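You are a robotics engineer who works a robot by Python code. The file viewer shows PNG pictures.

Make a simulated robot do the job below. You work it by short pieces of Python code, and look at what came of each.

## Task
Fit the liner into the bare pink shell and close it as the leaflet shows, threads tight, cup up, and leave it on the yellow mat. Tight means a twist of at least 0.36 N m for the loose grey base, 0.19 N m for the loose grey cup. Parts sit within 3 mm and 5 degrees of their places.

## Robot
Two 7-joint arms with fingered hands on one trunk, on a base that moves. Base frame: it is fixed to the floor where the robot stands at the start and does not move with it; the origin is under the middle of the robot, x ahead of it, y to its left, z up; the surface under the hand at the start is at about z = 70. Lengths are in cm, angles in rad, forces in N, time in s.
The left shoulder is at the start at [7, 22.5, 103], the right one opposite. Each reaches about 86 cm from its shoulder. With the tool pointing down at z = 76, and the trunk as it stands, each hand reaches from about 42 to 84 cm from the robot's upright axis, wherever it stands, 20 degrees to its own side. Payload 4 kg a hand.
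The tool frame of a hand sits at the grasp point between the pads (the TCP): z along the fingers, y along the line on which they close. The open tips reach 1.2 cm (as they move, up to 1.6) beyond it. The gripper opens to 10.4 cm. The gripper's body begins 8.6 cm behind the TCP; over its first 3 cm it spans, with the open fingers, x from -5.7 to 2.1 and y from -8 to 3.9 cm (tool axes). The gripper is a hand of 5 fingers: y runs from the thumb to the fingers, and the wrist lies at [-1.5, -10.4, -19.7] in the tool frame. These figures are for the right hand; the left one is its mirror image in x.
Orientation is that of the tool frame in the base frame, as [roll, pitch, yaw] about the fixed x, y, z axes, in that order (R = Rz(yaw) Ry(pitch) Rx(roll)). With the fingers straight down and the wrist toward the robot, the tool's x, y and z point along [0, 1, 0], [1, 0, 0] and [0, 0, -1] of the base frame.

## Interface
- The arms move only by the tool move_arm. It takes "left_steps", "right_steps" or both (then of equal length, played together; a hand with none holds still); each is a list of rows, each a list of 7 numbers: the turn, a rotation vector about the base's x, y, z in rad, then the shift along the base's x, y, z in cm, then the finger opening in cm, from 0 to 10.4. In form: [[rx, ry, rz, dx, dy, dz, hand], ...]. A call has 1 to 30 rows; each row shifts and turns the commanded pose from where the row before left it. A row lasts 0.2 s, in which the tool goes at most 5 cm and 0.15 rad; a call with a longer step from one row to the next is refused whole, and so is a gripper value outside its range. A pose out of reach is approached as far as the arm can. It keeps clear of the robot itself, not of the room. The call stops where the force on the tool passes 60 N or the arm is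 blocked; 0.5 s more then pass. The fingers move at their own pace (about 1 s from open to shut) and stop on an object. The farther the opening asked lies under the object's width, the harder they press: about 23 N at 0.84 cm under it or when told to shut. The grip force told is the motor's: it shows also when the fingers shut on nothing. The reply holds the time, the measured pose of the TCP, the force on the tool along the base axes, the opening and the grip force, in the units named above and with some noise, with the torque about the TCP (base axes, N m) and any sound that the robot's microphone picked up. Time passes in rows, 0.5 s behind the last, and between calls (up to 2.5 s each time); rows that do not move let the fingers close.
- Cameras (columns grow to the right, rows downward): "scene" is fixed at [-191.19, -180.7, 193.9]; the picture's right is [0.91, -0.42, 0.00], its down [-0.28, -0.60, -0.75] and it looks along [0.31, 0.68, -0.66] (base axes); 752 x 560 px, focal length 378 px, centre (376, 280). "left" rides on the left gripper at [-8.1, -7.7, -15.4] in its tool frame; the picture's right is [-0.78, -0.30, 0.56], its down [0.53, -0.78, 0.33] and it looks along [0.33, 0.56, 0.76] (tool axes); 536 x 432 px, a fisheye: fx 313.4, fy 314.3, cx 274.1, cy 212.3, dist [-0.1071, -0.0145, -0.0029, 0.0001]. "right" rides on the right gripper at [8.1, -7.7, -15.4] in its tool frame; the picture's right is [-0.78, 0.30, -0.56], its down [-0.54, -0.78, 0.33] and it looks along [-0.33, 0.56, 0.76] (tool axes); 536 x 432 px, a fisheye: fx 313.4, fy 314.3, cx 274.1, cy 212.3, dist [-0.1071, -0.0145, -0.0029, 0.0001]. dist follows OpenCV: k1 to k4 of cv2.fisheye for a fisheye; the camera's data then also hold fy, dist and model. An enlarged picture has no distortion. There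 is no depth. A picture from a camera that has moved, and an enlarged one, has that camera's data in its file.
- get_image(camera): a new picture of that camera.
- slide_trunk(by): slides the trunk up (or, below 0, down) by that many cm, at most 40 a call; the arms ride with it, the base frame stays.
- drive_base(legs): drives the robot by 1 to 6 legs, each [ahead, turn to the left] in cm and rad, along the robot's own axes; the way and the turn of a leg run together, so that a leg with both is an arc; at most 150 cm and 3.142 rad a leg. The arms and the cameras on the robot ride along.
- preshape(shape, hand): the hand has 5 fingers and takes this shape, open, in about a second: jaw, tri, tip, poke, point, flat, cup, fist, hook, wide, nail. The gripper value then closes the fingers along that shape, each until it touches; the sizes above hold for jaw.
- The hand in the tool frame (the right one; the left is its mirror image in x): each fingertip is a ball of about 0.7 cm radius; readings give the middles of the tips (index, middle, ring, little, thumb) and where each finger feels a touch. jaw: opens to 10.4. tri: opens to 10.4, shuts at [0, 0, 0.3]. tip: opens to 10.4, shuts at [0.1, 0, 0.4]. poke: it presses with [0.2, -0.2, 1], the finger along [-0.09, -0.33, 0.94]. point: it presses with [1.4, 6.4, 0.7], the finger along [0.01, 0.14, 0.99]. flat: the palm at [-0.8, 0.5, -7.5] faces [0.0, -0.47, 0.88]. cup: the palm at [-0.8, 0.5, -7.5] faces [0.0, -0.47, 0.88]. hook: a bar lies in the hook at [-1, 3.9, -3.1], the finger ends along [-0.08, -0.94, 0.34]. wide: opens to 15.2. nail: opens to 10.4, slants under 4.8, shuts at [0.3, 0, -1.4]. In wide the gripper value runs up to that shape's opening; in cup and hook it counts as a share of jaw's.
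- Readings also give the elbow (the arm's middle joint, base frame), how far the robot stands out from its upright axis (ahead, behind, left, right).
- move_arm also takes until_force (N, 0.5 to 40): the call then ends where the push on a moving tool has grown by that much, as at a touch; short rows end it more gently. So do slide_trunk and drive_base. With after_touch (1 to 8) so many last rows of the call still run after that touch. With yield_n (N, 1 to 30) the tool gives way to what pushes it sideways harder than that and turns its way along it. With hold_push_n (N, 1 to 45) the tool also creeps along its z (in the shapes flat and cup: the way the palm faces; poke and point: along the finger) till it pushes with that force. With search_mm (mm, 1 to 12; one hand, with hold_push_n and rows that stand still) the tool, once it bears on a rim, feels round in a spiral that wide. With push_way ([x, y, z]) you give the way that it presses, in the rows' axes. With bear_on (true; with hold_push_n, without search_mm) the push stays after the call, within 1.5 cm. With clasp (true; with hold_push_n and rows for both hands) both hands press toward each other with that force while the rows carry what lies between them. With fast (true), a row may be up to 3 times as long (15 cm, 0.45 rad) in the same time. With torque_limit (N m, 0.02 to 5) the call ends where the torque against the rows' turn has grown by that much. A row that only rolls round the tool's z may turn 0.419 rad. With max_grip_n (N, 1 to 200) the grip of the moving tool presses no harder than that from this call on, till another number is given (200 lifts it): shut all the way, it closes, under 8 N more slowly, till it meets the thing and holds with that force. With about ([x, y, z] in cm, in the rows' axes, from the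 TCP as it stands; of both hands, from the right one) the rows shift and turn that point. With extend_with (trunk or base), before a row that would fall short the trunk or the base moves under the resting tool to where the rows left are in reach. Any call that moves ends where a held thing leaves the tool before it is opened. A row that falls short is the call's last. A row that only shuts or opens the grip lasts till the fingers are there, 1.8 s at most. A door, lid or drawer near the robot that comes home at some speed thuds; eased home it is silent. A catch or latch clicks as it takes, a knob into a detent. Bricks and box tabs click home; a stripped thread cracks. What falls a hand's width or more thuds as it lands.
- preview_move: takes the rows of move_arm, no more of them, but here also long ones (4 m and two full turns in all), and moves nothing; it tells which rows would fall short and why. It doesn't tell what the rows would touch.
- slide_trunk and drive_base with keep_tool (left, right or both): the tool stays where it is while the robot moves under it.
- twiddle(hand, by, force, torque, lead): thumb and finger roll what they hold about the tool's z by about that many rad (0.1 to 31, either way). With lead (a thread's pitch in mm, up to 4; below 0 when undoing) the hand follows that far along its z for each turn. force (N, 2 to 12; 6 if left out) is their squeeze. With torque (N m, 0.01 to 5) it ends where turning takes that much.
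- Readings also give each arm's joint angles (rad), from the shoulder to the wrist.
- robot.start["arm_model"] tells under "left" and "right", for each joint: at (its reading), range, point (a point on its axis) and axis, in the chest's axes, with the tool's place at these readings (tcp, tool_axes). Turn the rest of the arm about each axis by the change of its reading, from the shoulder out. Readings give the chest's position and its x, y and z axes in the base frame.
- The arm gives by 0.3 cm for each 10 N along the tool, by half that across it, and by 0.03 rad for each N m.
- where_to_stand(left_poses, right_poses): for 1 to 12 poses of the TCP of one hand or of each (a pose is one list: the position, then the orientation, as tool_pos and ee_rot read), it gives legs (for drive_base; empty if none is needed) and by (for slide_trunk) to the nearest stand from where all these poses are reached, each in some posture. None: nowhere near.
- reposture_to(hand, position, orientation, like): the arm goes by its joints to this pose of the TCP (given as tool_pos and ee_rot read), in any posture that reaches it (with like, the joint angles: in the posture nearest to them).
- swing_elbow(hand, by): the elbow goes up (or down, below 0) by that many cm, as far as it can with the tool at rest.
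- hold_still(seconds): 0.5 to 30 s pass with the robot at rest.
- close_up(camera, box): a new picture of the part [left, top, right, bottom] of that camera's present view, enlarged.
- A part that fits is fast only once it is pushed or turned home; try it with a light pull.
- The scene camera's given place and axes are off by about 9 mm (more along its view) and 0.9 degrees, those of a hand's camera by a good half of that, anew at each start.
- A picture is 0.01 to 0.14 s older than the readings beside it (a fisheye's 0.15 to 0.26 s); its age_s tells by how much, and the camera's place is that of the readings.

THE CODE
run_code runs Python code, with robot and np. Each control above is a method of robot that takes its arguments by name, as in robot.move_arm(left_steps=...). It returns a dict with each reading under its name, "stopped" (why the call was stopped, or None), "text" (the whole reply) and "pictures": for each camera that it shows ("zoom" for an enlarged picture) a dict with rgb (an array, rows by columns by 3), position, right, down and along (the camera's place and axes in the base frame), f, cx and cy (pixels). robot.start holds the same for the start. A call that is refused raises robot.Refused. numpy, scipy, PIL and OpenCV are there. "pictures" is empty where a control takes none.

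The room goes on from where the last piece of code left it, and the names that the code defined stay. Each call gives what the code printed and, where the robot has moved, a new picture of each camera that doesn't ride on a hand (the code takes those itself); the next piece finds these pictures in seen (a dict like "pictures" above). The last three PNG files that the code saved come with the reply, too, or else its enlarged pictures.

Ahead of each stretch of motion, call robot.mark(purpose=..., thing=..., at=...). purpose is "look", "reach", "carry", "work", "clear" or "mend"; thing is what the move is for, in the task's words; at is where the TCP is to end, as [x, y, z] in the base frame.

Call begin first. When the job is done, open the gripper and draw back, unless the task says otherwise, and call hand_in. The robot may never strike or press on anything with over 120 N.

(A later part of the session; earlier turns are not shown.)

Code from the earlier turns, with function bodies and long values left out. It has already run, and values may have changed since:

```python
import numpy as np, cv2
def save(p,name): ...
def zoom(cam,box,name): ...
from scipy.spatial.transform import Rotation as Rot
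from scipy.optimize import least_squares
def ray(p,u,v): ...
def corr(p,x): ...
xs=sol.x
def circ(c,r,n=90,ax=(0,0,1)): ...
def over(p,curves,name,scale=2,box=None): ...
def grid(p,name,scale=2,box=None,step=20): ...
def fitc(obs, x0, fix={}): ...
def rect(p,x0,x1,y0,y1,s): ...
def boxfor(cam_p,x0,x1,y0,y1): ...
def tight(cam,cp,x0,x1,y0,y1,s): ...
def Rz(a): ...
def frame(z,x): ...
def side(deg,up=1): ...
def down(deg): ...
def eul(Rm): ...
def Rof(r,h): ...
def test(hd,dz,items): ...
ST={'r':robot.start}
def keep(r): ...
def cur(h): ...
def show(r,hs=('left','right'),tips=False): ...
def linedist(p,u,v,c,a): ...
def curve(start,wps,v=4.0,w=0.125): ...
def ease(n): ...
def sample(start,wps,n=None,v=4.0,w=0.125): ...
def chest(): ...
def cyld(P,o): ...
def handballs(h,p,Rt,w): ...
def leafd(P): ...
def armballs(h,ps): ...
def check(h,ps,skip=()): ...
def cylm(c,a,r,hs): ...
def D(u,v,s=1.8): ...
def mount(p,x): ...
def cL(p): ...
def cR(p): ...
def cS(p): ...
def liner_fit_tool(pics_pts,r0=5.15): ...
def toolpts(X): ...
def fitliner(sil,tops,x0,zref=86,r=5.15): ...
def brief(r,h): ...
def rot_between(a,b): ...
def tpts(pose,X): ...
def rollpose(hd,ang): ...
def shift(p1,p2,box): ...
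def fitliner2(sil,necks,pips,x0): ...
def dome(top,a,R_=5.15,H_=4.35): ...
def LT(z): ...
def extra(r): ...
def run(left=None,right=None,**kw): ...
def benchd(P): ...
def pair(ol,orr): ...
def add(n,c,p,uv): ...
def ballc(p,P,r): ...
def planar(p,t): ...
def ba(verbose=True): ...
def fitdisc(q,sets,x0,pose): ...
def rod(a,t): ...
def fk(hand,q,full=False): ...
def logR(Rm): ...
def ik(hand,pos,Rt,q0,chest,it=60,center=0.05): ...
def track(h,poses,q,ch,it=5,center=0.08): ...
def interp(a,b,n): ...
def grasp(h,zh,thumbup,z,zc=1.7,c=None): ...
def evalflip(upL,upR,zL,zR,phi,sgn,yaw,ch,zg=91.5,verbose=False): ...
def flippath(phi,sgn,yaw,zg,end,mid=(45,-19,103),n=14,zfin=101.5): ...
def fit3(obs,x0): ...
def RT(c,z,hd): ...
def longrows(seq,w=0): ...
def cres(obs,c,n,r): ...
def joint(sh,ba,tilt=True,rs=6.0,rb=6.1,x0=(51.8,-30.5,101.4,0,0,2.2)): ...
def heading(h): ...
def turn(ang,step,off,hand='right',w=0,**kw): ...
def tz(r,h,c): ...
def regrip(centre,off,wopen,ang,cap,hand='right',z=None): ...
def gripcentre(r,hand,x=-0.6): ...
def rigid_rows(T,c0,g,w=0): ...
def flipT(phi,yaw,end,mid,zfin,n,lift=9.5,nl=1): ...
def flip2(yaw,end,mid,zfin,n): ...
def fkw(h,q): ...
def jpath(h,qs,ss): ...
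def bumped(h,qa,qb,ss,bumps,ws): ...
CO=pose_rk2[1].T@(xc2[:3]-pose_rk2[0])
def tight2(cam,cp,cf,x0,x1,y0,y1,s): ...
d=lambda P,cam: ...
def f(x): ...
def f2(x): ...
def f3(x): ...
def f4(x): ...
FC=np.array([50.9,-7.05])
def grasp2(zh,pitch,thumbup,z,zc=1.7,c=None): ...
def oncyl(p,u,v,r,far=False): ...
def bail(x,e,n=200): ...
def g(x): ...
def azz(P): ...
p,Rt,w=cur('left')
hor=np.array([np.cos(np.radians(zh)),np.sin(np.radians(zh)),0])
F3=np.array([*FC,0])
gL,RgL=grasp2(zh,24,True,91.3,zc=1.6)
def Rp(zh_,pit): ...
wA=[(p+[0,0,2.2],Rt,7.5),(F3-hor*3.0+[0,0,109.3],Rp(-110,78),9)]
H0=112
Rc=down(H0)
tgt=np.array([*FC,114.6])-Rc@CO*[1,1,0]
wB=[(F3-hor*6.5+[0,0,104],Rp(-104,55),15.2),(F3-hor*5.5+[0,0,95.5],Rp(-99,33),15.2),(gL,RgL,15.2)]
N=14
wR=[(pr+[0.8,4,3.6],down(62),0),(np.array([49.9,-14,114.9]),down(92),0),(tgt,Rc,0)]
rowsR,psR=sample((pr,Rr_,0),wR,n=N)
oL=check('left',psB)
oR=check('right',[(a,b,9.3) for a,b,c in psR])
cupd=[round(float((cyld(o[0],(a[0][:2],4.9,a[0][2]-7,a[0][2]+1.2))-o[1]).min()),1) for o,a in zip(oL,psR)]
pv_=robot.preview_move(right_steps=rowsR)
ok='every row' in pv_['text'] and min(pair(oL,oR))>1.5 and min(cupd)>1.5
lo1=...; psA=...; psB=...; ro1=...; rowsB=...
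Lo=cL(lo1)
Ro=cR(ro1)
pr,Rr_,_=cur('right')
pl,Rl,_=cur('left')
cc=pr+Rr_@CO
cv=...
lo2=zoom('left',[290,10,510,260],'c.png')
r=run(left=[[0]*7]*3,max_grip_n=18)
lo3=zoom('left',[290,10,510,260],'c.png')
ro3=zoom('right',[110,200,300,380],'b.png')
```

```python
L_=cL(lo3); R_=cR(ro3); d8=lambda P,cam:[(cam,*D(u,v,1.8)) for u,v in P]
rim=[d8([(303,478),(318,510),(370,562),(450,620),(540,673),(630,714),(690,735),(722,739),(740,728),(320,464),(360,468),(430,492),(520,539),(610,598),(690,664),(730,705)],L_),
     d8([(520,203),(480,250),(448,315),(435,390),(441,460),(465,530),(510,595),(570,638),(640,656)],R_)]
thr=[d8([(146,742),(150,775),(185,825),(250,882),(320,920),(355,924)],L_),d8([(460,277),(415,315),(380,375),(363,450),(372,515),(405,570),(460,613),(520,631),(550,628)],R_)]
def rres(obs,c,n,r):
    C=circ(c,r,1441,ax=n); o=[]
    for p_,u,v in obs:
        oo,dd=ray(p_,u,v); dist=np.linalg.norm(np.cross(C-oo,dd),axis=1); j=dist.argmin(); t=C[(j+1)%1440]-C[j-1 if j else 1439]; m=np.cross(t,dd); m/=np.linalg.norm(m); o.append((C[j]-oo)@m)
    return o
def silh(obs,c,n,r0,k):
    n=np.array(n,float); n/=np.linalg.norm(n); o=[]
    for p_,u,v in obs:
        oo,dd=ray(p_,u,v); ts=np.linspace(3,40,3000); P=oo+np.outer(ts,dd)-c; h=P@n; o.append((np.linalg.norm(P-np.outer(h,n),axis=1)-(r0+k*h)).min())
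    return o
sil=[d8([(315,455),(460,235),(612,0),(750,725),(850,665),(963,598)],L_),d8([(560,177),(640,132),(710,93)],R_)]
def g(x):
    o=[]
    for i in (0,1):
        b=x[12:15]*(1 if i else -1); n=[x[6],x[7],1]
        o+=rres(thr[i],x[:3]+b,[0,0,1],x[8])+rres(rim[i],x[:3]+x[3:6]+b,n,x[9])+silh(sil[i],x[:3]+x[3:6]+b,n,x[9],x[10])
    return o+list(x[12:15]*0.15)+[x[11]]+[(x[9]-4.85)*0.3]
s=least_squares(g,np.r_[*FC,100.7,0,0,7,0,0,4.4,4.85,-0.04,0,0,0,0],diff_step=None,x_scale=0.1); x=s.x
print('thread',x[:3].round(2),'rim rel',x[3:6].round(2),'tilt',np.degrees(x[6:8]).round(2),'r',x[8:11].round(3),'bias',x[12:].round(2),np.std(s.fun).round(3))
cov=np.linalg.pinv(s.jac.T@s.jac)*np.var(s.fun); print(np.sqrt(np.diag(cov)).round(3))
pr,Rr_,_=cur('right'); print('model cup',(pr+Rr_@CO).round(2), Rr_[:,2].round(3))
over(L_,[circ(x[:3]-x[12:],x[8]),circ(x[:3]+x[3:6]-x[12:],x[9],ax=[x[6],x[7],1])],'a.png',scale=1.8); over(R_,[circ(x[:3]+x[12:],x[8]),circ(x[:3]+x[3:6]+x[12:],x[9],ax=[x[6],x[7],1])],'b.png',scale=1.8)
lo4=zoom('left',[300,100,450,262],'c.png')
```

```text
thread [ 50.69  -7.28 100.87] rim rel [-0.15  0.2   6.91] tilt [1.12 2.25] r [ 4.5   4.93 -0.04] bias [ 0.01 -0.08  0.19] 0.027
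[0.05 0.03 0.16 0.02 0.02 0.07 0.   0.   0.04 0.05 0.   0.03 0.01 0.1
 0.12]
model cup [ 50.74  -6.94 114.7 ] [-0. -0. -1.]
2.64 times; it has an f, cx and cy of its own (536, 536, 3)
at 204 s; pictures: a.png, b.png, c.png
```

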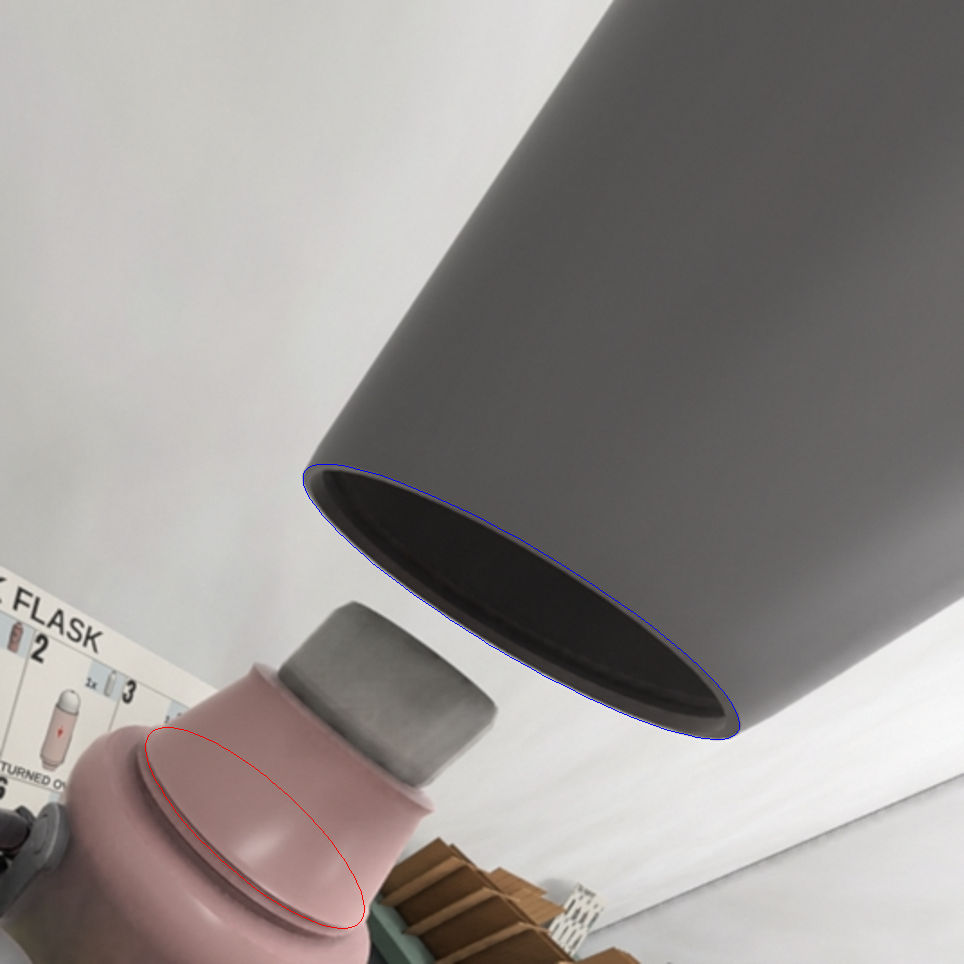

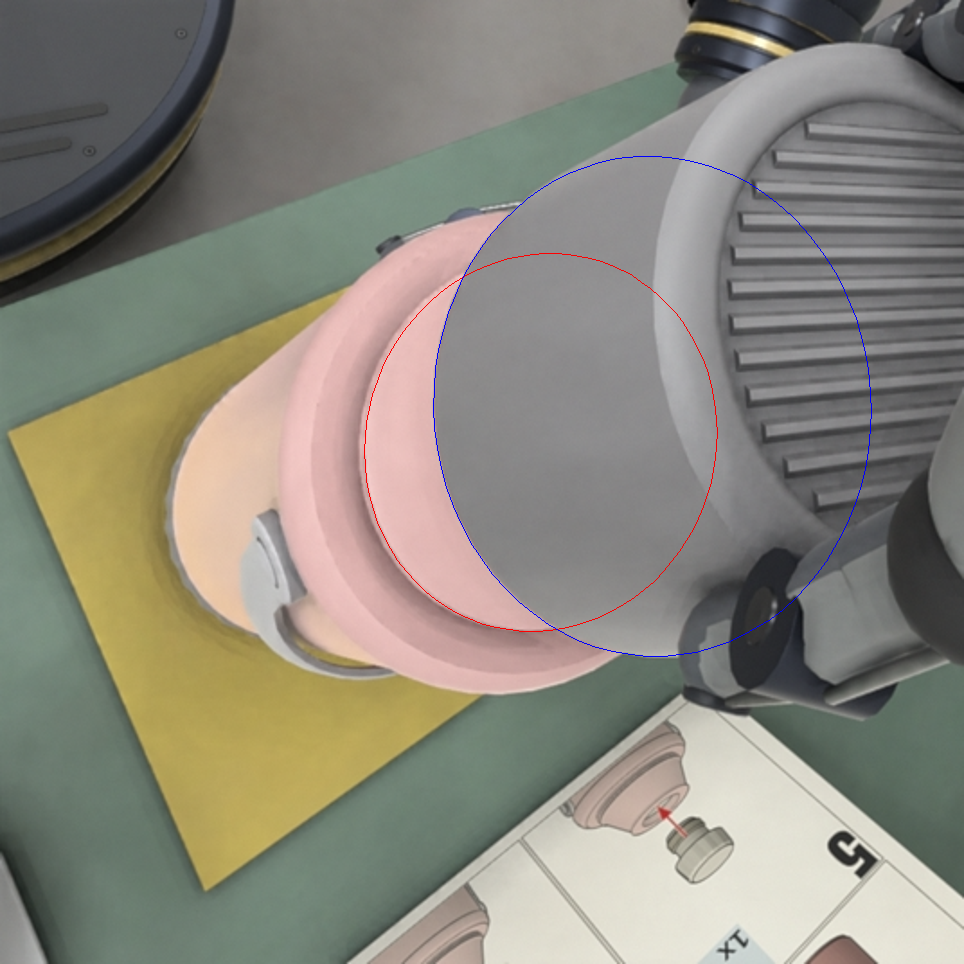

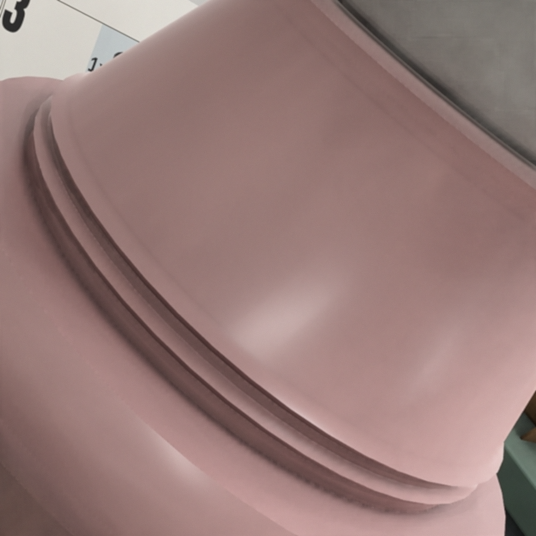

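```python
pr,Rr_,_=cur('right')
rimc=np.array([50.55,-7.16,pr[2]-7.0]); Rc_=Rot.from_rotvec([0.035,-0.021,0]).as_matrix()
RIM_T=Rr_.T@(rimc-pr); print(RIM_T)
R1=Rc_@Rr_; rim1=rimc+[0.15,-0.2,-6.2]; p1=rim1-R1@RIM_T
pm=(rimc+[0.15,-0.2,-2.5])-R1@RIM_T
rows,ps=sample((pr,Rr_,0),[(pm,R1,0),(p1,R1,0)],n=6)
robot.mark(purpose='carry',thing='cup',at=[float(v) for v in p1-[0,0,1.2]])
r=run(right=rows,until_force=5); brief(r,'right'); brief(r,'left')
lo5=zoom('left',[300,60,480,262],'c.png'); grid(lo5,'a.png',scale=1.8,step=40)
ro5=zoom('right',[110,200,300,380],'b.png'); grid(ro5,'b.png',scale=1.8,step=40)
so5=zoom('scene',[570,100,620,150],'c.png')
```

```text
[-0.2 -0.3  7. ]
right pos [50.34, -7.39, 108.46] F None [0.2, 0.7, -0.8] T [0.0, 0.03, 0.0] w 9.17 g 13.4 stop None
    tips [[0.63, 5.36, 0.39], [-1.03, 4.98, 0.47], [-2.7, 4.61, 0.11], [-4.19, 4.92, -1.5], [-0.01, -5.31, 0.34]]
    touch [[0.43, 4.29, -0.9], [-0.97, 4.56, 0.53], [-2.67, 4.13, 0.07], None, [0.04, -4.68, -0.74]]
left pos [51.2, -5.43, 91.45] F None [-2.2, 2.4, 1.8] T [0.03, 0.12, -0.05] w 9.97 g 18.3 stop None
    tips [[-0.6, 6.1, 0.18], [1.2, 6.1, 0.39], [2.71, 5.58, 0.15], [4.32, 5.16, -1.52], [-0.14, -6.26, 0.19]]
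    touch [[-0.64, 5.47, -0.4], [1.04, 5.48, 0.38], [2.62, 5.11, 0.26], None, [-0.21, -5.69, 0.18]]
1.78 times; it has an f, cx and cy of its own (536, 536, 3)
2.06 times; it has an f, cx and cy of its own (536, 536, 3)
11.20 times; it has an f, cx and cy of its own (560, 752, 3)
at 207 s; pictures: scene, a.png, b.png, c.png
```

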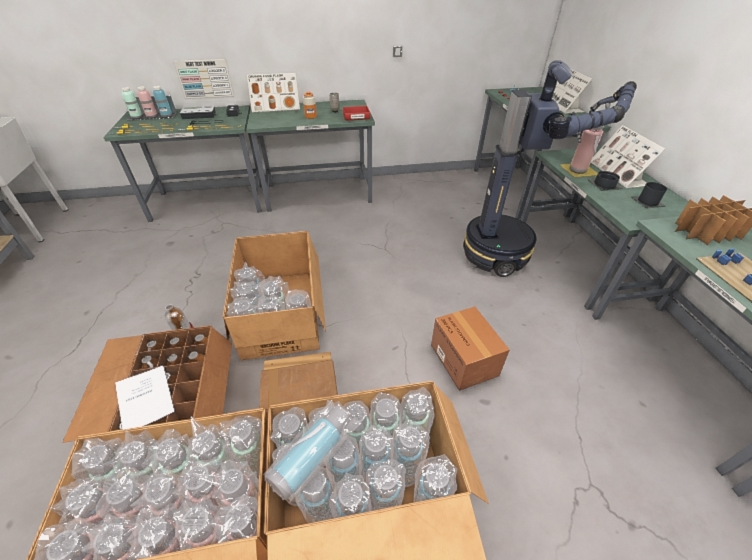

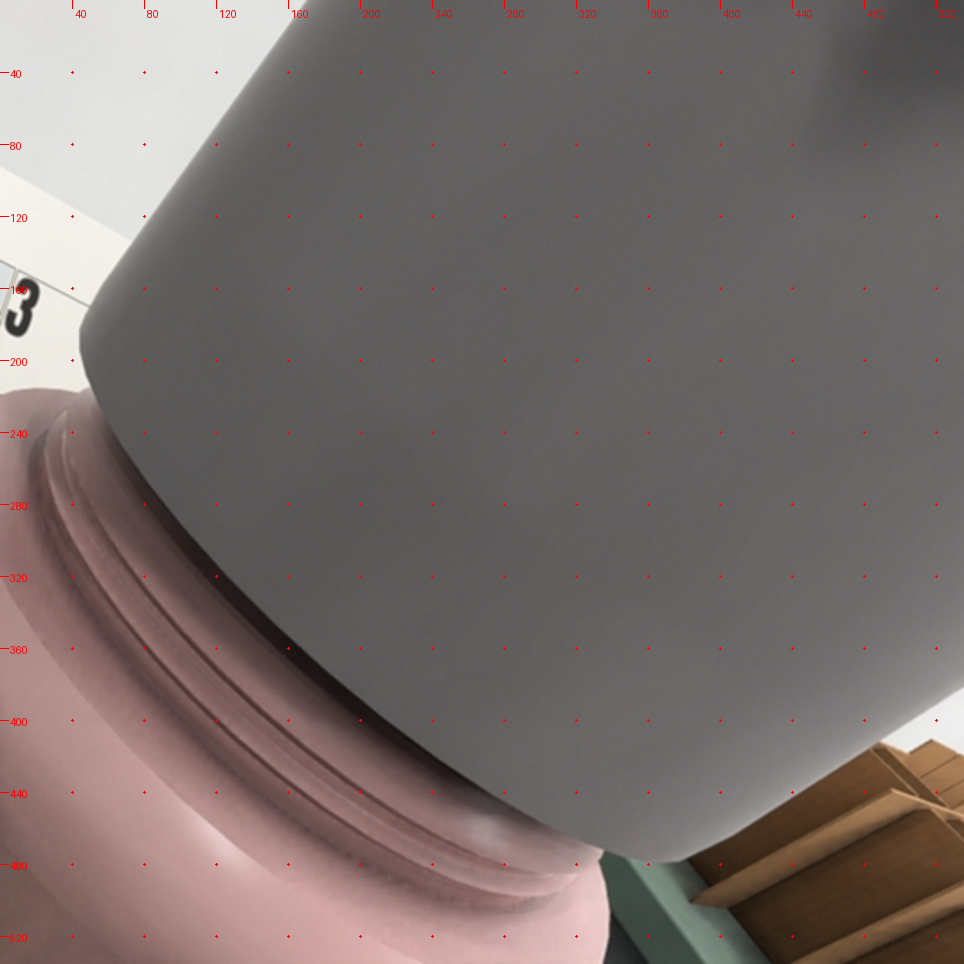

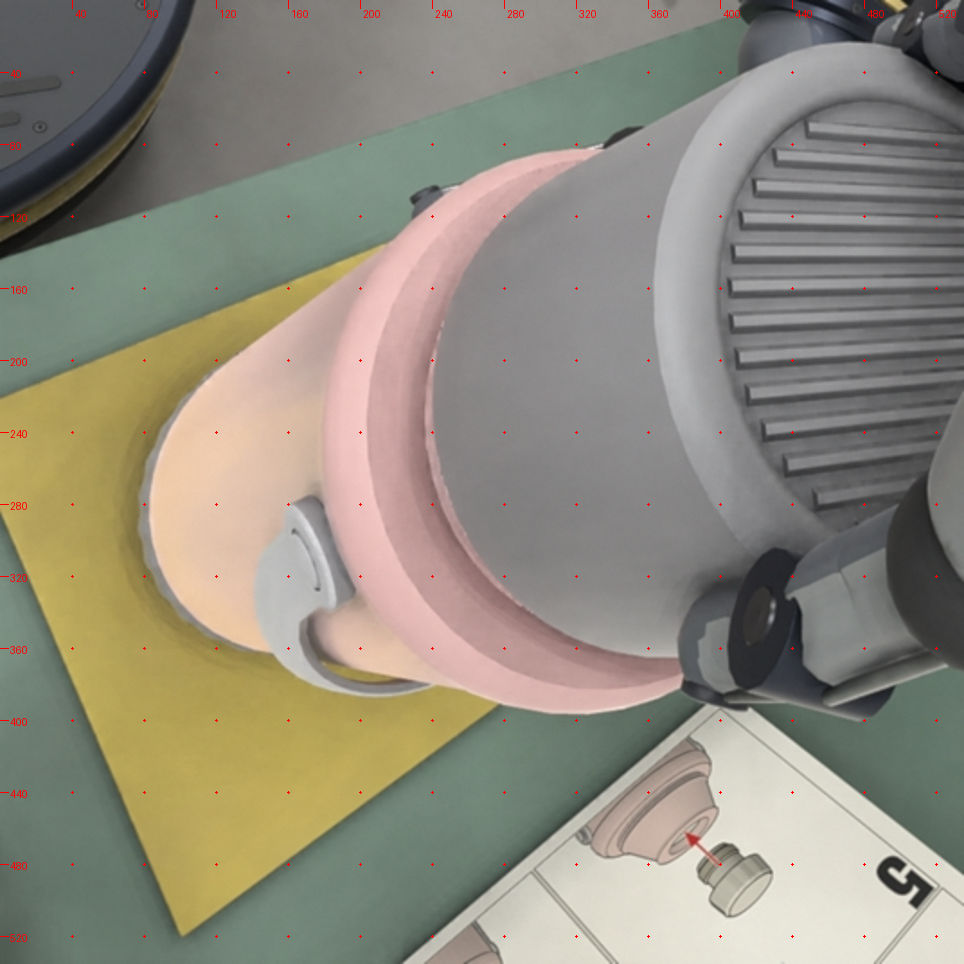

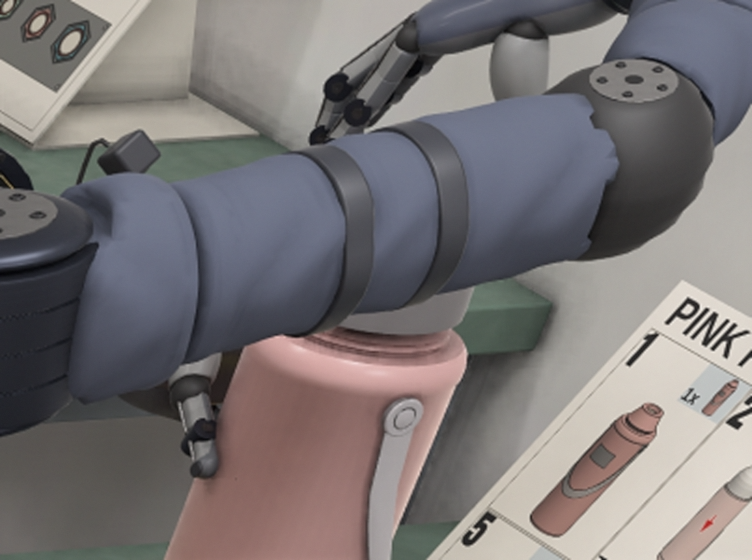

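```python
L_=cL(lo5); R_=cR(ro5)
rim=[d8([(79,340),(86,378),(110,428),(170,512),(250,600),(340,683),(430,752),(520,810),(600,848),(655,862)],L_),d8([(570,168),(520,202),(480,250),(448,315),(434,390),(440,460),(465,530),(510,595),(570,638),(640,657)],R_)]
sil=[d8([(102,285),(200,146),(308,0),(740,830),(850,762),(963,688)],L_),d8([(640,128),(710,90)],R_)]
thr=[d8([(66,440),(75,485),(115,560),(180,638),(260,718),(350,790),(440,843),(520,870),(570,873)],L_),d8([(440,325),(429,400),(434,470),(460,535),(495,585)],R_)]
sho=[d8([(590,148),(510,160),(430,202),(370,268),(333,355),(323,440),(340,530),(390,620),(460,685),(560,713),(640,702)],R_),d8([(540,170),(470,215),(410,285),(375,370),(367,450),(385,535),(430,612),(500,668),(580,688),(650,683)],R_)]
def g(x):
    o=[]; nf=[x[19],x[20],1]
    for i in (0,1):
        b=x[12:15]*(1 if i else -1); n=[x[6],x[7],1]
        o+=rres(thr[i],x[:3]+b,nf,x[8])+rres(rim[i],x[:3]+x[3:6]+b,n,x[9])+silh(sil[i],x[:3]+x[3:6]+b,n,x[9],x[10])
    o+=rres(sho[0],x[:3]+x[12:15]-[0,0,x[15]],nf,x[16])+rres(sho[1],x[:3]+x[12:15]-[0,0,x[17]],nf,x[18])
    return o+list(x[12:15]*0.15)+[x[11]]+[(x[9]-4.9)*0.3,(x[10]+0.04)*5,(x[15]-1.7)*0.1,(x[17]-0.9)*0.1]+list(x[19:21]*2)
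s=least_squares(g,np.r_[50.7,-7.2,100.8,0,0,0.7,0,0,4.5,4.9,-0.04,0,0,0,0,1.7,5.9,0.9,5.3,0,0],x_scale=0.1); x=s.x
print('thread',x[:3].round(2),'rim rel',x[3:6].round(2),'tilt',np.degrees(x[6:8]).round(2),'flask tilt',np.degrees(x[19:21]).round(2),'r',x[8:11].round(3),'bias',x[12:15].round(2),x[15:19].round(2),np.std(s.fun).round(3))
cov=np.linalg.pinv(s.jac.T@s.jac)*np.var(s.fun); print(np.sqrt(np.diag(cov)).round(3))
pr,Rr_,_=cur('right'); print((pr+Rr_@RIM_T).round(2),Rr_[:,2].round(3),heading('right')); print([l for l in ST['r']['text'].split('\n') if 'allow' in l])
```

```text
thread [ 50.68  -7.54 101.02] rim rel [0.04 0.25 1.14] tilt [-0.36  0.52] flask tilt [1.54 0.33] r [ 4.48  4.93 -0.04] bias [ 0.08 -0.16  0.23] [1.66 5.89 0.75 5.35] 0.034
[0.07 0.04 0.19 0.03 0.04 0.07 0.01 0.01 0.07 0.06 0.01 0.03 0.01 0.15
 0.13 0.12 0.08 0.13 0.07 0.01 0.01]
[ 50.77  -7.33 101.46] [ 0.02  0.04 -1.  ] 112.08429574244849
["right joints allow a turn about the tool's z of: [2.793, -0.524]"]
at 207 s; pictures: none, as the robot has not moved
```

```python
so6=zoom('scene',[580,124,606,146],'c.png')
Sn=cS(corr(so6,xs)); grid(so6,'a.png',scale=1.4,step=40)
c0=np.array([50.75,-7.25,0])
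over(Sn,[circ(c0+[0,0,101.5],4.92),circ(c0+[0,0,100.8],4.5),circ(c0+[0,0,100.0],5.35),circ(c0+[0,0,99.1],5.92),circ(c0+[0,0,96],6.0),circ(c0+[0,0,92],6.0)],'b.png',scale=1.4)
```

```text
16.00 times; it has an f, cx and cy of its own (560, 752, 3)
at 207 s; pictures: c.png, a.png, b.png
```

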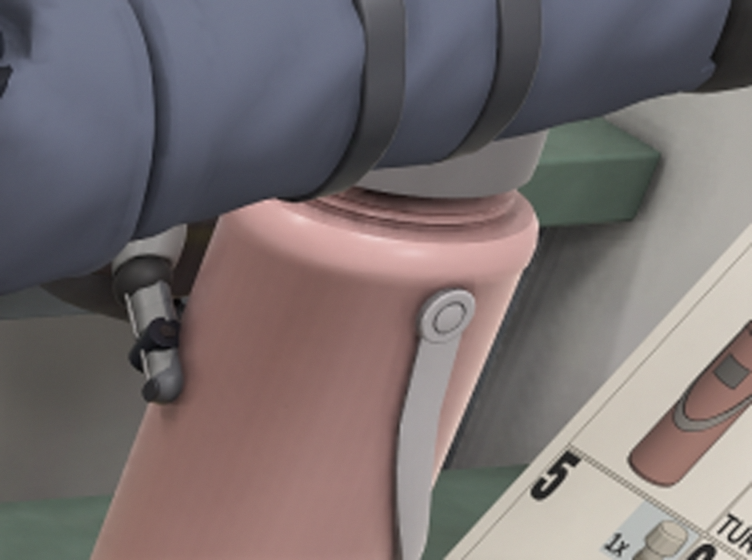

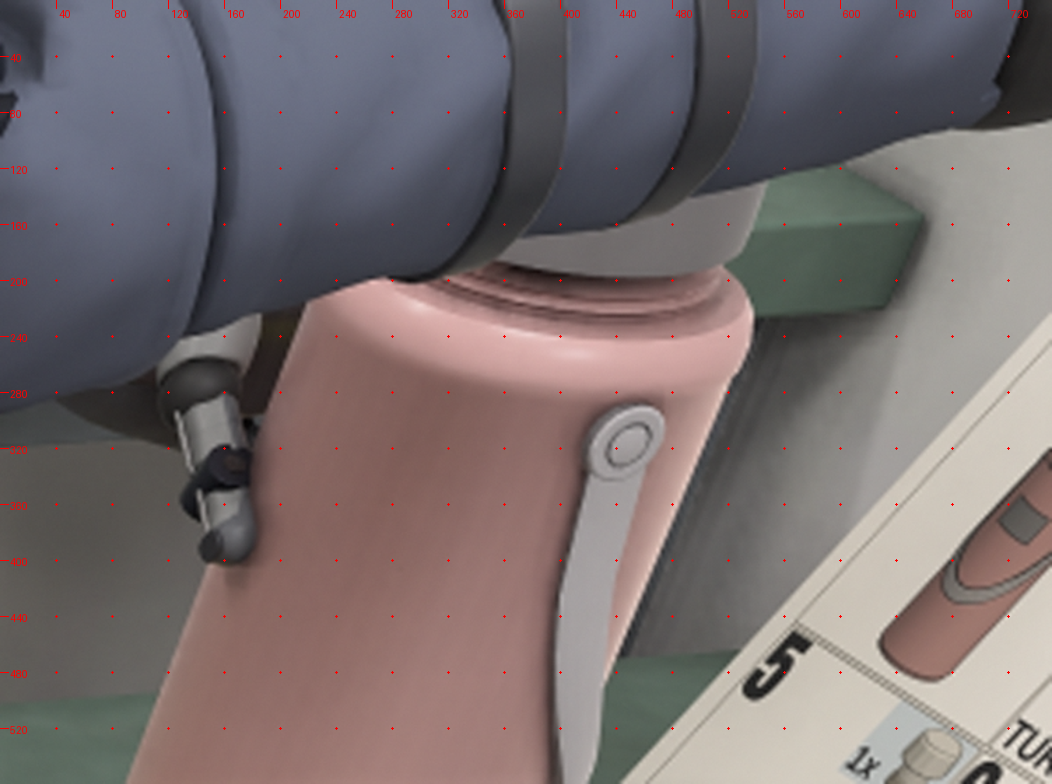

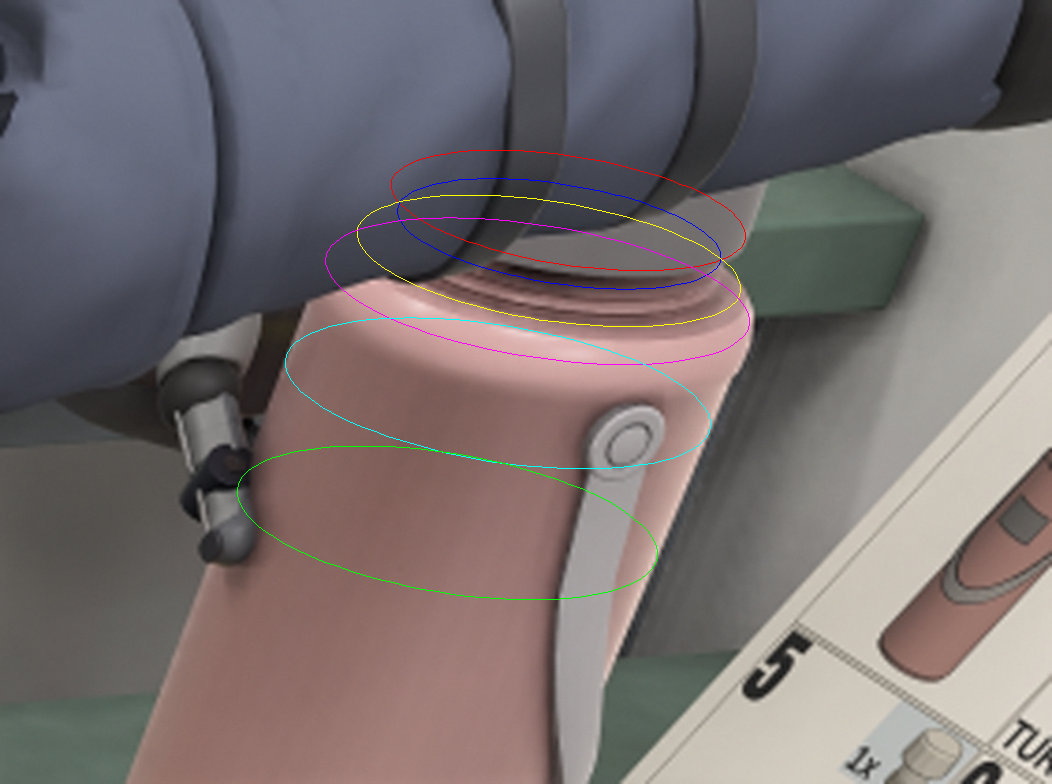

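```python
robot.mark(purpose='carry',thing='cup',at=[50.35,-7.4,107.5])
r=run(right=[[0,0,0,0,0,-0.25,0]]*8,until_force=3); brief(r,'right'); brief(r,'left')
pr,Rr_,_=cur('right'); print(pr)
lo6=zoom('left',[300,60,480,262],'a.png')
so7=zoom('scene',[580,124,606,146],'b.png')
```

```text
>> stopped in row 6 (right hand): the force on the tool changed by as much as was asked; the commanded pose now lies on the row's line, as far along as the tool got
right pos [50.4, -7.57, 107.42] F None [0.0, -0.1, 0.8] T [0.05, 0.06, -0.03] w 9.05 g 13.1 stop stopped in row 6 (right hand): the force on the tool changed by as much as was asked; the commanded pose now lies on the row's line, as far along as the tool got
    tips [[0.57, 5.26, 0.44], [-1.14, 4.99, 0.39], [-2.7, 4.61, 0.11], [-4.19, 4.92, -1.5], [-0.01, -5.31, 0.34]]
    touch [[0.42, 4.31, -0.89], [-1.06, 4.55, 0.4], [-2.59, 4.12, 0.1], None, [-0.05, -4.86, -0.38]]
left pos [51.24, -5.43, 91.46] F None [1.1, -0.4, 0.6] T [-0.02, 0.09, 0.0] w 9.93 g 17.6 stop stopped in row 6 (right hand): the force on the tool changed by as much as was asked; the commanded pose now lies on the row's line, as far along as the tool got
    tips [[-0.6, 6.1, 0.18], [1.2, 6.1, 0.39], [2.71, 5.58, 0.15], [4.32, 5.16, -1.52], [0.04, -6.21, 0.18]]
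    touch [[-0.66, 5.52, -0.4], [1.05, 5.66, 0.36], [2.63, 5.11, 0.25], None, [-0.12, -5.72, 0.19]]
[ 50.4   -7.57 107.42]
1.78 times; it has an f, cx and cy of its own (536, 536, 3)
16.00 times; it has an f, cx and cy of its own (560, 752, 3)
at 209 s; pictures: scene, a.png, b.png
```

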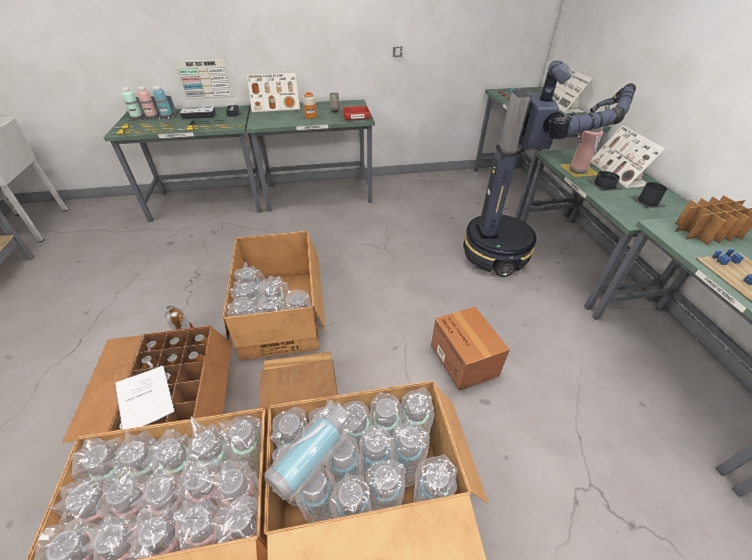

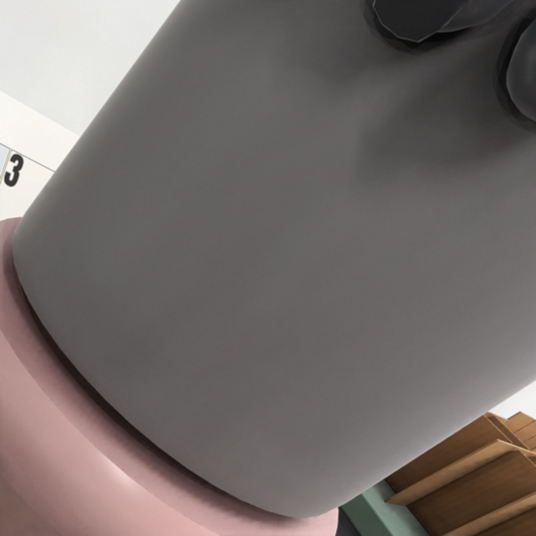

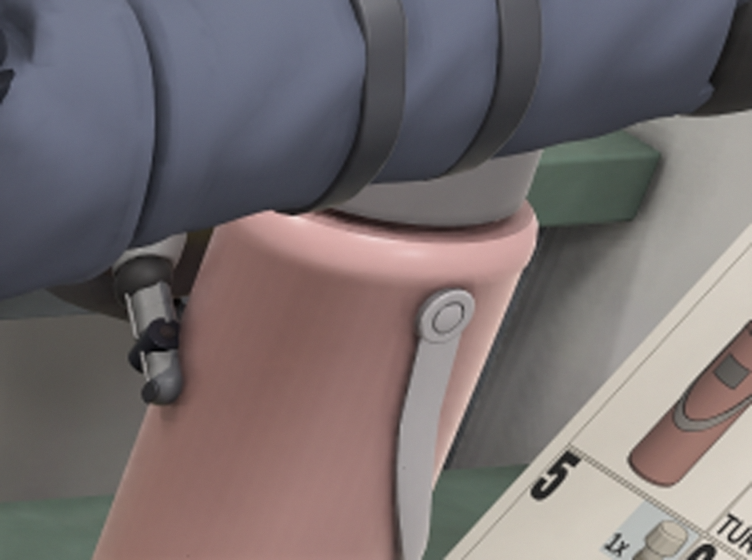

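```python
pr,Rr_,_=cur('right'); ab=Rr_@RIM_T; ab[2]=0; CX=(pr+ab)[:2]; print(CX)
def arc(p,Rt,c,angs):
    return [(np.array([*c,0])+Rz(a)@(p-np.array([*c,0])),Rz(a)@Rt) for a in angs]
best=None
for A in (3.45,3.3,3.15,3.0):
    seq=arc(pr,Rr_,CX,np.linspace(0,-A,25)); t=robot.preview_move(right_steps=[[float(v) for v in q] for q in longrows(seq)])['text']; print(A,t[:200])
    if 'every row' in t: best=A; break
oR=check('right',[(a,b,9.3) for a,b in seq]); pl,Rl,_=cur('left'); oL=armballs('left',[(pl,Rl,11)])*len(oR); print(min(pair(oL,oR)))
if best and min(pair(oL,oR))>1:
    robot.mark(purpose='work',thing='loose grey cup',at=[float(v) for v in seq[-1][0]])
    n=int(np.ceil(best/0.142))
    r=run(right=[[0,0,-best/n,0,0,0,0]]*n,about=[float(v) for v in ab],hold_push_n=3,push_way=[0,0,-1],torque_limit=0.14)
    brief(r,'right'); brief(r,'left'); print(heading('right'),tz(r,'right',CX),tz(r,'left',CX),r['right_joint angles'])
    lo7=zoom('left',[300,60,480,262],'a.png'); so8=zoom('scene',[574,108,616,150],'b.png')
```

```text
[50.82 -7.5 ]
3.45 right hand would fall short: row 24 (row 24: the arm would meet the robot's body; short by 0.1 cm and 0.14 rad; no clear posture reaches the last pose from here; it does with the base 10.0 cm ahead an
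3.3 right hand would fall short: row 24 (row 24: the arm would meet the robot's body; short by 0.0 cm and 0.052 rad; the last pose is in reach with the trunk moved by 5.0 cm; with extend_with the robot lo
3.15 every row is in reach
right fingertips at the last pose, as now bent (base frame): [[53.7, -12.0, 107.1], [52.1, -12.4, 107.1], [50.4, -12.6, 107.5], [49.1, -13.4, 109.1], [49.3, -2.4, 106.9]]
right 24 rows; clear {'flask': (7.4, 24, 0), 'neck': (4.9, 24, 0), 'mouth': (2.9, 22, 0), 'stopper': (1.5, 23, 0), 'pivot': (8.2, 8, 3)} maxerr [0. 0.] q end [ 2.13 -0.32 -1.85  1.13  1.7  -1.82  2.1 ] elb [ 27.16 -21.73 130.02]
5.7
right pos [51.19, -7.32, 107.25] F None [3.1, -1.4, 2.6] T [-0.03, 0.01, 0.07] w 9.24 g 12.7 stop None
    tips [[0.57, 5.26, 0.44], [-1.14, 4.99, 0.39], [-2.78, 4.55, 0.11], [-4.19, 4.92, -1.5], [-0.1, -5.24, 0.29]]
    touch [[0.56, 4.23, -0.87], [-0.94, 4.57, 0.36], [-2.6, 4.15, 0.2], None, [-0.07, -4.75, -0.45]]
left pos [51.2, -5.4, 91.44] F None [-2.9, 0.9, 0.2] T [-0.01, -0.08, -0.1] w 9.93 g 18.3 stop None
    tips [[-0.6, 6.1, 0.18], [0.99, 5.98, 0.38], [2.78, 5.39, 0.08], [4.32, 5.16, -1.52], [0.04, -6.21, 0.18]]
    touch [[-0.68, 5.55, -0.41], [0.93, 5.5, 0.34], [2.61, 4.94, 0.34], None, [-0.11, -5.7, 0.09]]
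-68.68551123650886 0.059 -0.036 [2.168, -0.335, -1.892, 1.126, 1.751, -1.789, 2.1]
1.78 times; it has an f, cx and cy of its own (536, 536, 3)
13.33 times; it has an f, cx and cy of its own (560, 752, 3)
at 214 s; pictures: scene, a.png, b.png
```

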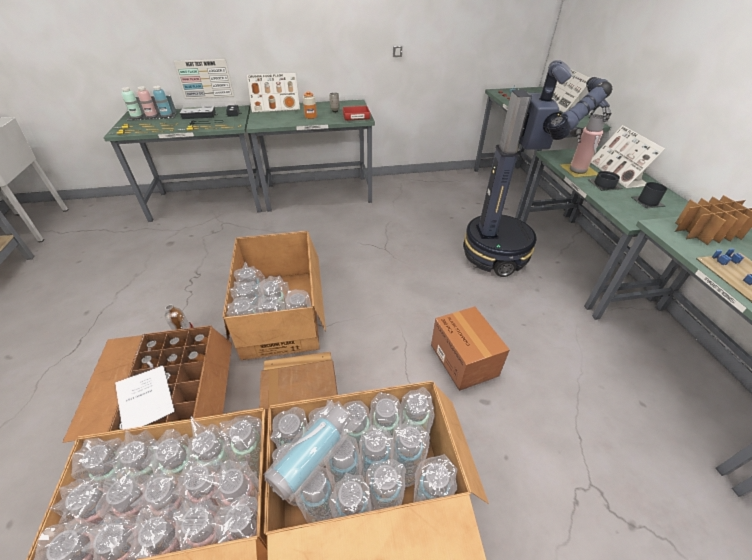

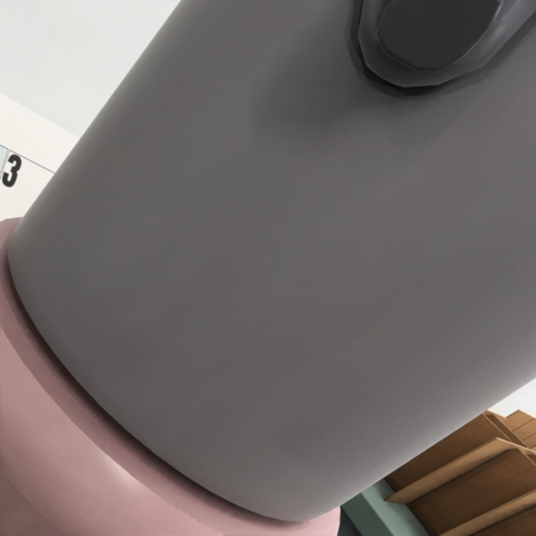

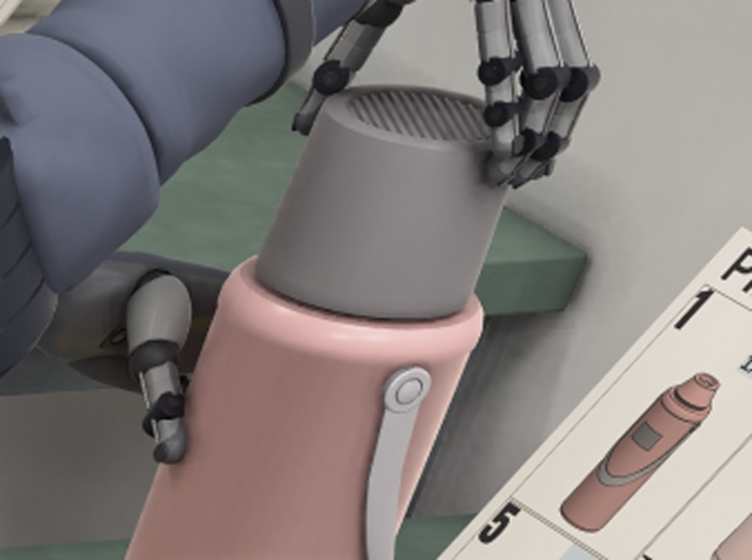

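```python
CX=CX+[0.05,-0.03]; OFF=np.array([-0.44,-0.2,0])
def regrip2(c,hd,z,wo=11.6,cap=14):
    r=run(right=[[0]*6+[wo]])
    p,Rt,_=cur('right'); h0=heading('right'); R1=down(h0+7); tot=np.radians(hd-h0-7-8); n=int(np.ceil(tot/0.36)); Rf=down(hd); d1=-(Rf@OFF)
    rows=[[*Rot.from_matrix(R1@Rt.T).as_rotvec(),c[0]-p[0],c[1]-p[1],z-p[2],wo]]+[[0,0,tot/n,0,0,0,wo]]*n+[[0,0,np.radians(8),d1[0],d1[1],0,wo]]
    r=run(right=rows)
    if r['stopped'] or 'short' in r['text']: print(r['text']); return r
    return run(right=[[0]*7]*3,max_grip_n=cap)
robot.mark(purpose='work',thing='loose grey cup',at=[float(CX[0]),float(CX[1]),107.2])
r=regrip2(CX,115,107.2); brief(r,'right'); brief(r,'left'); print(heading('right'),r['right_joint angles'],gripcentre(r,'right'))
lo8=zoom('left',[300,60,480,262],'a.png')
```

```text
>> the right upper arm leant on something, up to 6 N
right pos [50.37, -7.59, 107.15] F [-0.1, -0.11, 0.37] [0.2, -3.0, 1.6] T [-0.01, 0.0, -0.02] w 9.15 g 13.7 stop None
    tips [[0.66, 5.35, 0.53], [-1.18, 5.09, 0.32], [-2.74, 4.81, -0.08], [-4.3, 4.93, -1.53], [0.04, -5.38, 0.28]]
    touch [[0.47, 4.43, -0.91], [-0.99, 4.6, 0.33], None, None, [-0.05, -4.74, -0.45]]
left pos [51.25, -5.39, 91.45] F [-0.33, 0.38, 0.23] [-1.0, 2.2, -0.1] T [0.0, -0.12, 0.0] w 9.93 g 17.9 stop None
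    tips [[-0.6, 6.1, 0.18], [1.17, 5.91, 0.35], [2.7, 5.51, 0.12], [4.32, 5.16, -1.52], [0.03, -6.25, 0.01]]
    touch [[-0.68, 5.54, -0.34], [1.09, 5.45, 0.52], [2.6, 4.98, 0.42], None, [-0.13, -5.7, 0.18]]
115.18810885979089 [1.738, -0.077, -1.382, 0.862, 2.22, -1.681, -1.312] [-0.6  -0.09  0.  ]
1.78 times; it has an f, cx and cy of its own (536, 536, 3)
at 220 s; pictures: scene, a.png
```

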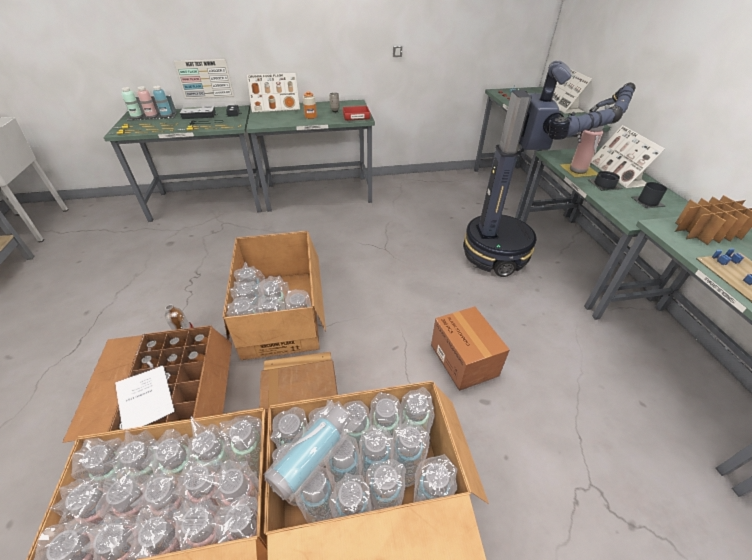

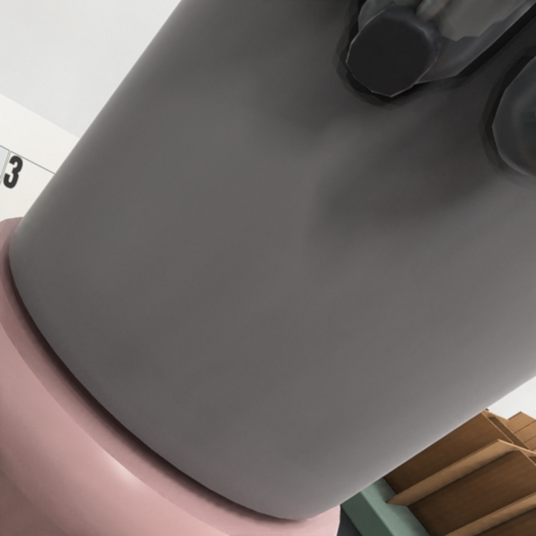

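```python
pr,Rr_,_=cur('right'); ab=np.array([*(CX-pr[:2]),0]); print(Rr_.T@ab)
A=np.radians(160); n=int(np.ceil(A/0.14)); seq=arc(pr,Rr_,CX,np.linspace(0,-A,n+1))
t=robot.preview_move(right_steps=[[float(v) for v in q] for q in longrows(seq)])['text']; print(t[:120])
robot.mark(purpose='work',thing='loose grey cup',at=[float(v) for v in seq[-1][0]])
if 'every row' in t:
    r=run(right=[[0,0,-A/n,0,0,0,0]]*n,about=[float(v) for v in ab],hold_push_n=3,push_way=[0,0,-1],torque_limit=0.16)
    brief(r,'right'); brief(r,'left'); print(heading('right'),tz(r,'right',CX),tz(r,'left',CX),r['right_joint angles'])
    lo9=zoom('left',[300,60,480,262],'a.png'); so9=zoom('scene',[574,108,616,150],'b.png')
```

```text
[-0.48 -0.16 -0.  ]
every row is in reach
right fingertips at the last pose, as now bent (base frame): [[55.6, -10.5, 106.6], [54.2, -11.7, 
right pos [51.33, -7.21, 106.95] F None [0.6, -1.2, 0.6] T [-0.2, -0.21, 0.16] w 9.1 g 14.5 stop None
    tips [[0.7, 5.18, 0.53], [-1.15, 4.97, 0.4], [-2.74, 4.81, -0.08], [-4.3, 4.93, -1.53], [-0.23, -5.44, 0.17]]
    touch [[0.58, 4.22, -0.91], [-1.04, 4.5, 0.36], None, None, [-0.23, -4.88, -0.39]]
left pos [51.25, -5.41, 91.45] F None [0.3, 1.7, 0.7] T [0.05, -0.04, -0.1] w 9.93 g 17.7 stop None
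    tips [[-0.6, 6.1, 0.18], [1.17, 5.91, 0.35], [2.7, 5.51, 0.12], [4.32, 5.16, -1.52], [0.04, -6.14, 0.06]]
    touch [[-0.68, 5.6, -0.25], [1.12, 5.45, 0.52], [2.63, 5.0, 0.4], None, [-0.11, -5.71, 0.25]]
-44.62091924874024 0.153 -0.1 [2.162, -0.157, -1.813, 1.396, 1.599, -1.566, 1.883]
1.78 times; it has an f, cx and cy of its own (536, 536, 3)
13.33 times; it has an f, cx and cy of its own (560, 752, 3)
at 225 s; pictures: scene, a.png, b.png
```

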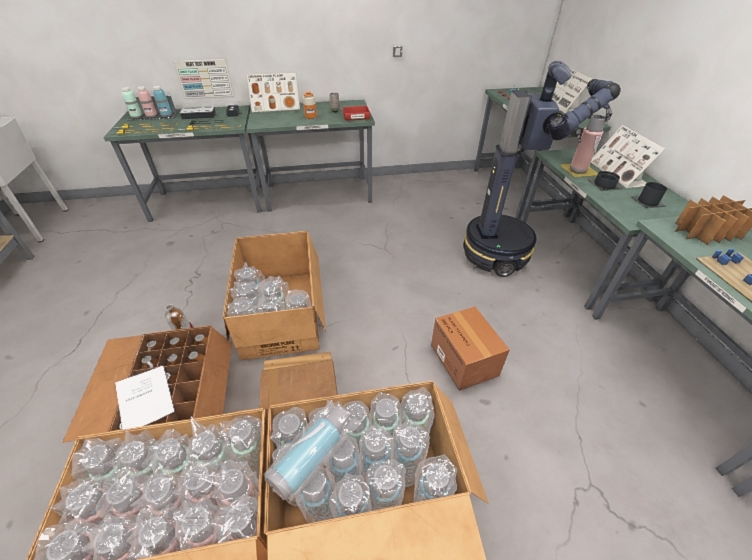

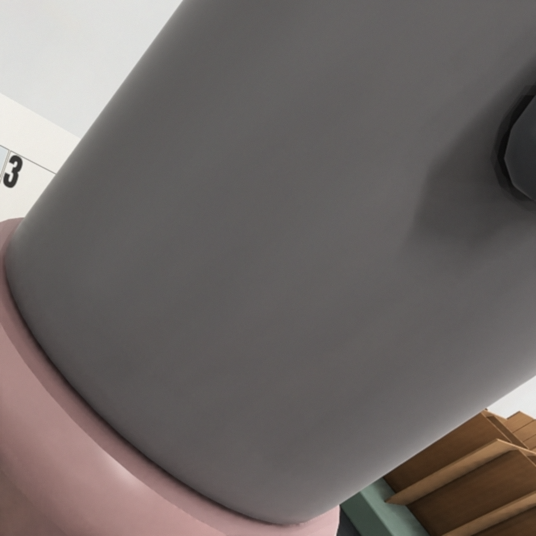

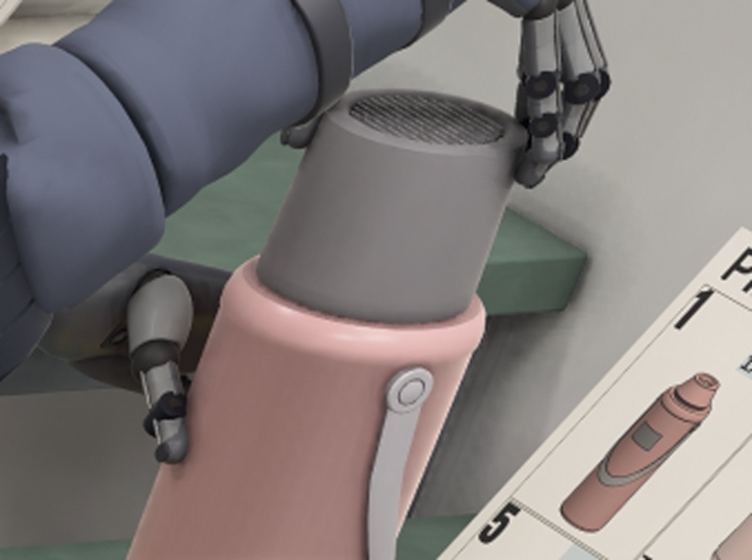

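```python
pr,Rr_,_=cur('right'); ab=np.array([*(CX-pr[:2]),0])
robot.mark(purpose='work',thing='loose grey cup',at=[float(v) for v in pr])
r=run(right=[[0,0,-0.035,0,0,-0.002,0]]*8+[[0]*7]*3,about=[float(v) for v in ab],torque_limit=0.2)
brief(r,'right'); brief(r,'left'); print(heading('right'),tz(r,'right',CX),tz(r,'left',CX),r['right_joint angles'])
lo10=zoom('left',[300,60,480,262],'a.png'); so10=zoom('scene',[574,108,616,150],'b.png')
```

```text
right pos [51.32, -7.37, 106.91] F [0.03, -0.65, 2.39] [0.4, -1.0, 2.1] T [-0.11, -0.05, 0.31] w 9.08 g 14.3 stop None
    tips [[0.55, 5.13, 0.46], [-1.15, 4.97, 0.4], [-2.74, 4.81, -0.08], [-4.3, 4.93, -1.53], [0.01, -5.29, 0.29]]
    touch [[0.63, 4.28, -0.98], [-1.01, 4.68, 0.4], None, None, [-0.11, -4.8, -0.51]]
left pos [51.22, -5.39, 91.44] F [0.69, 0.76, 0.54] [1.5, 0.7, 0.8] T [-0.01, 0.0, -0.31] w 9.93 g 18.1 stop None
    tips [[-0.6, 6.1, 0.18], [1.17, 5.91, 0.35], [2.66, 5.39, 0.08], [4.32, 5.16, -1.52], [0.04, -6.14, 0.06]]
    touch [[-0.69, 5.51, -0.29], [0.97, 5.44, 0.52], [2.64, 5.08, 0.38], None, [-0.13, -5.73, 0.21]]
-60.09192353290547 0.307 -0.322 [2.035, -0.223, -1.702, 1.258, 1.515, -1.822, 2.056]
1.78 times; it has an f, cx and cy of its own (536, 536, 3)
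13.33 times; it has an f, cx and cy of its own (560, 752, 3)
at 229 s; pictures: scene, a.png, b.png
```

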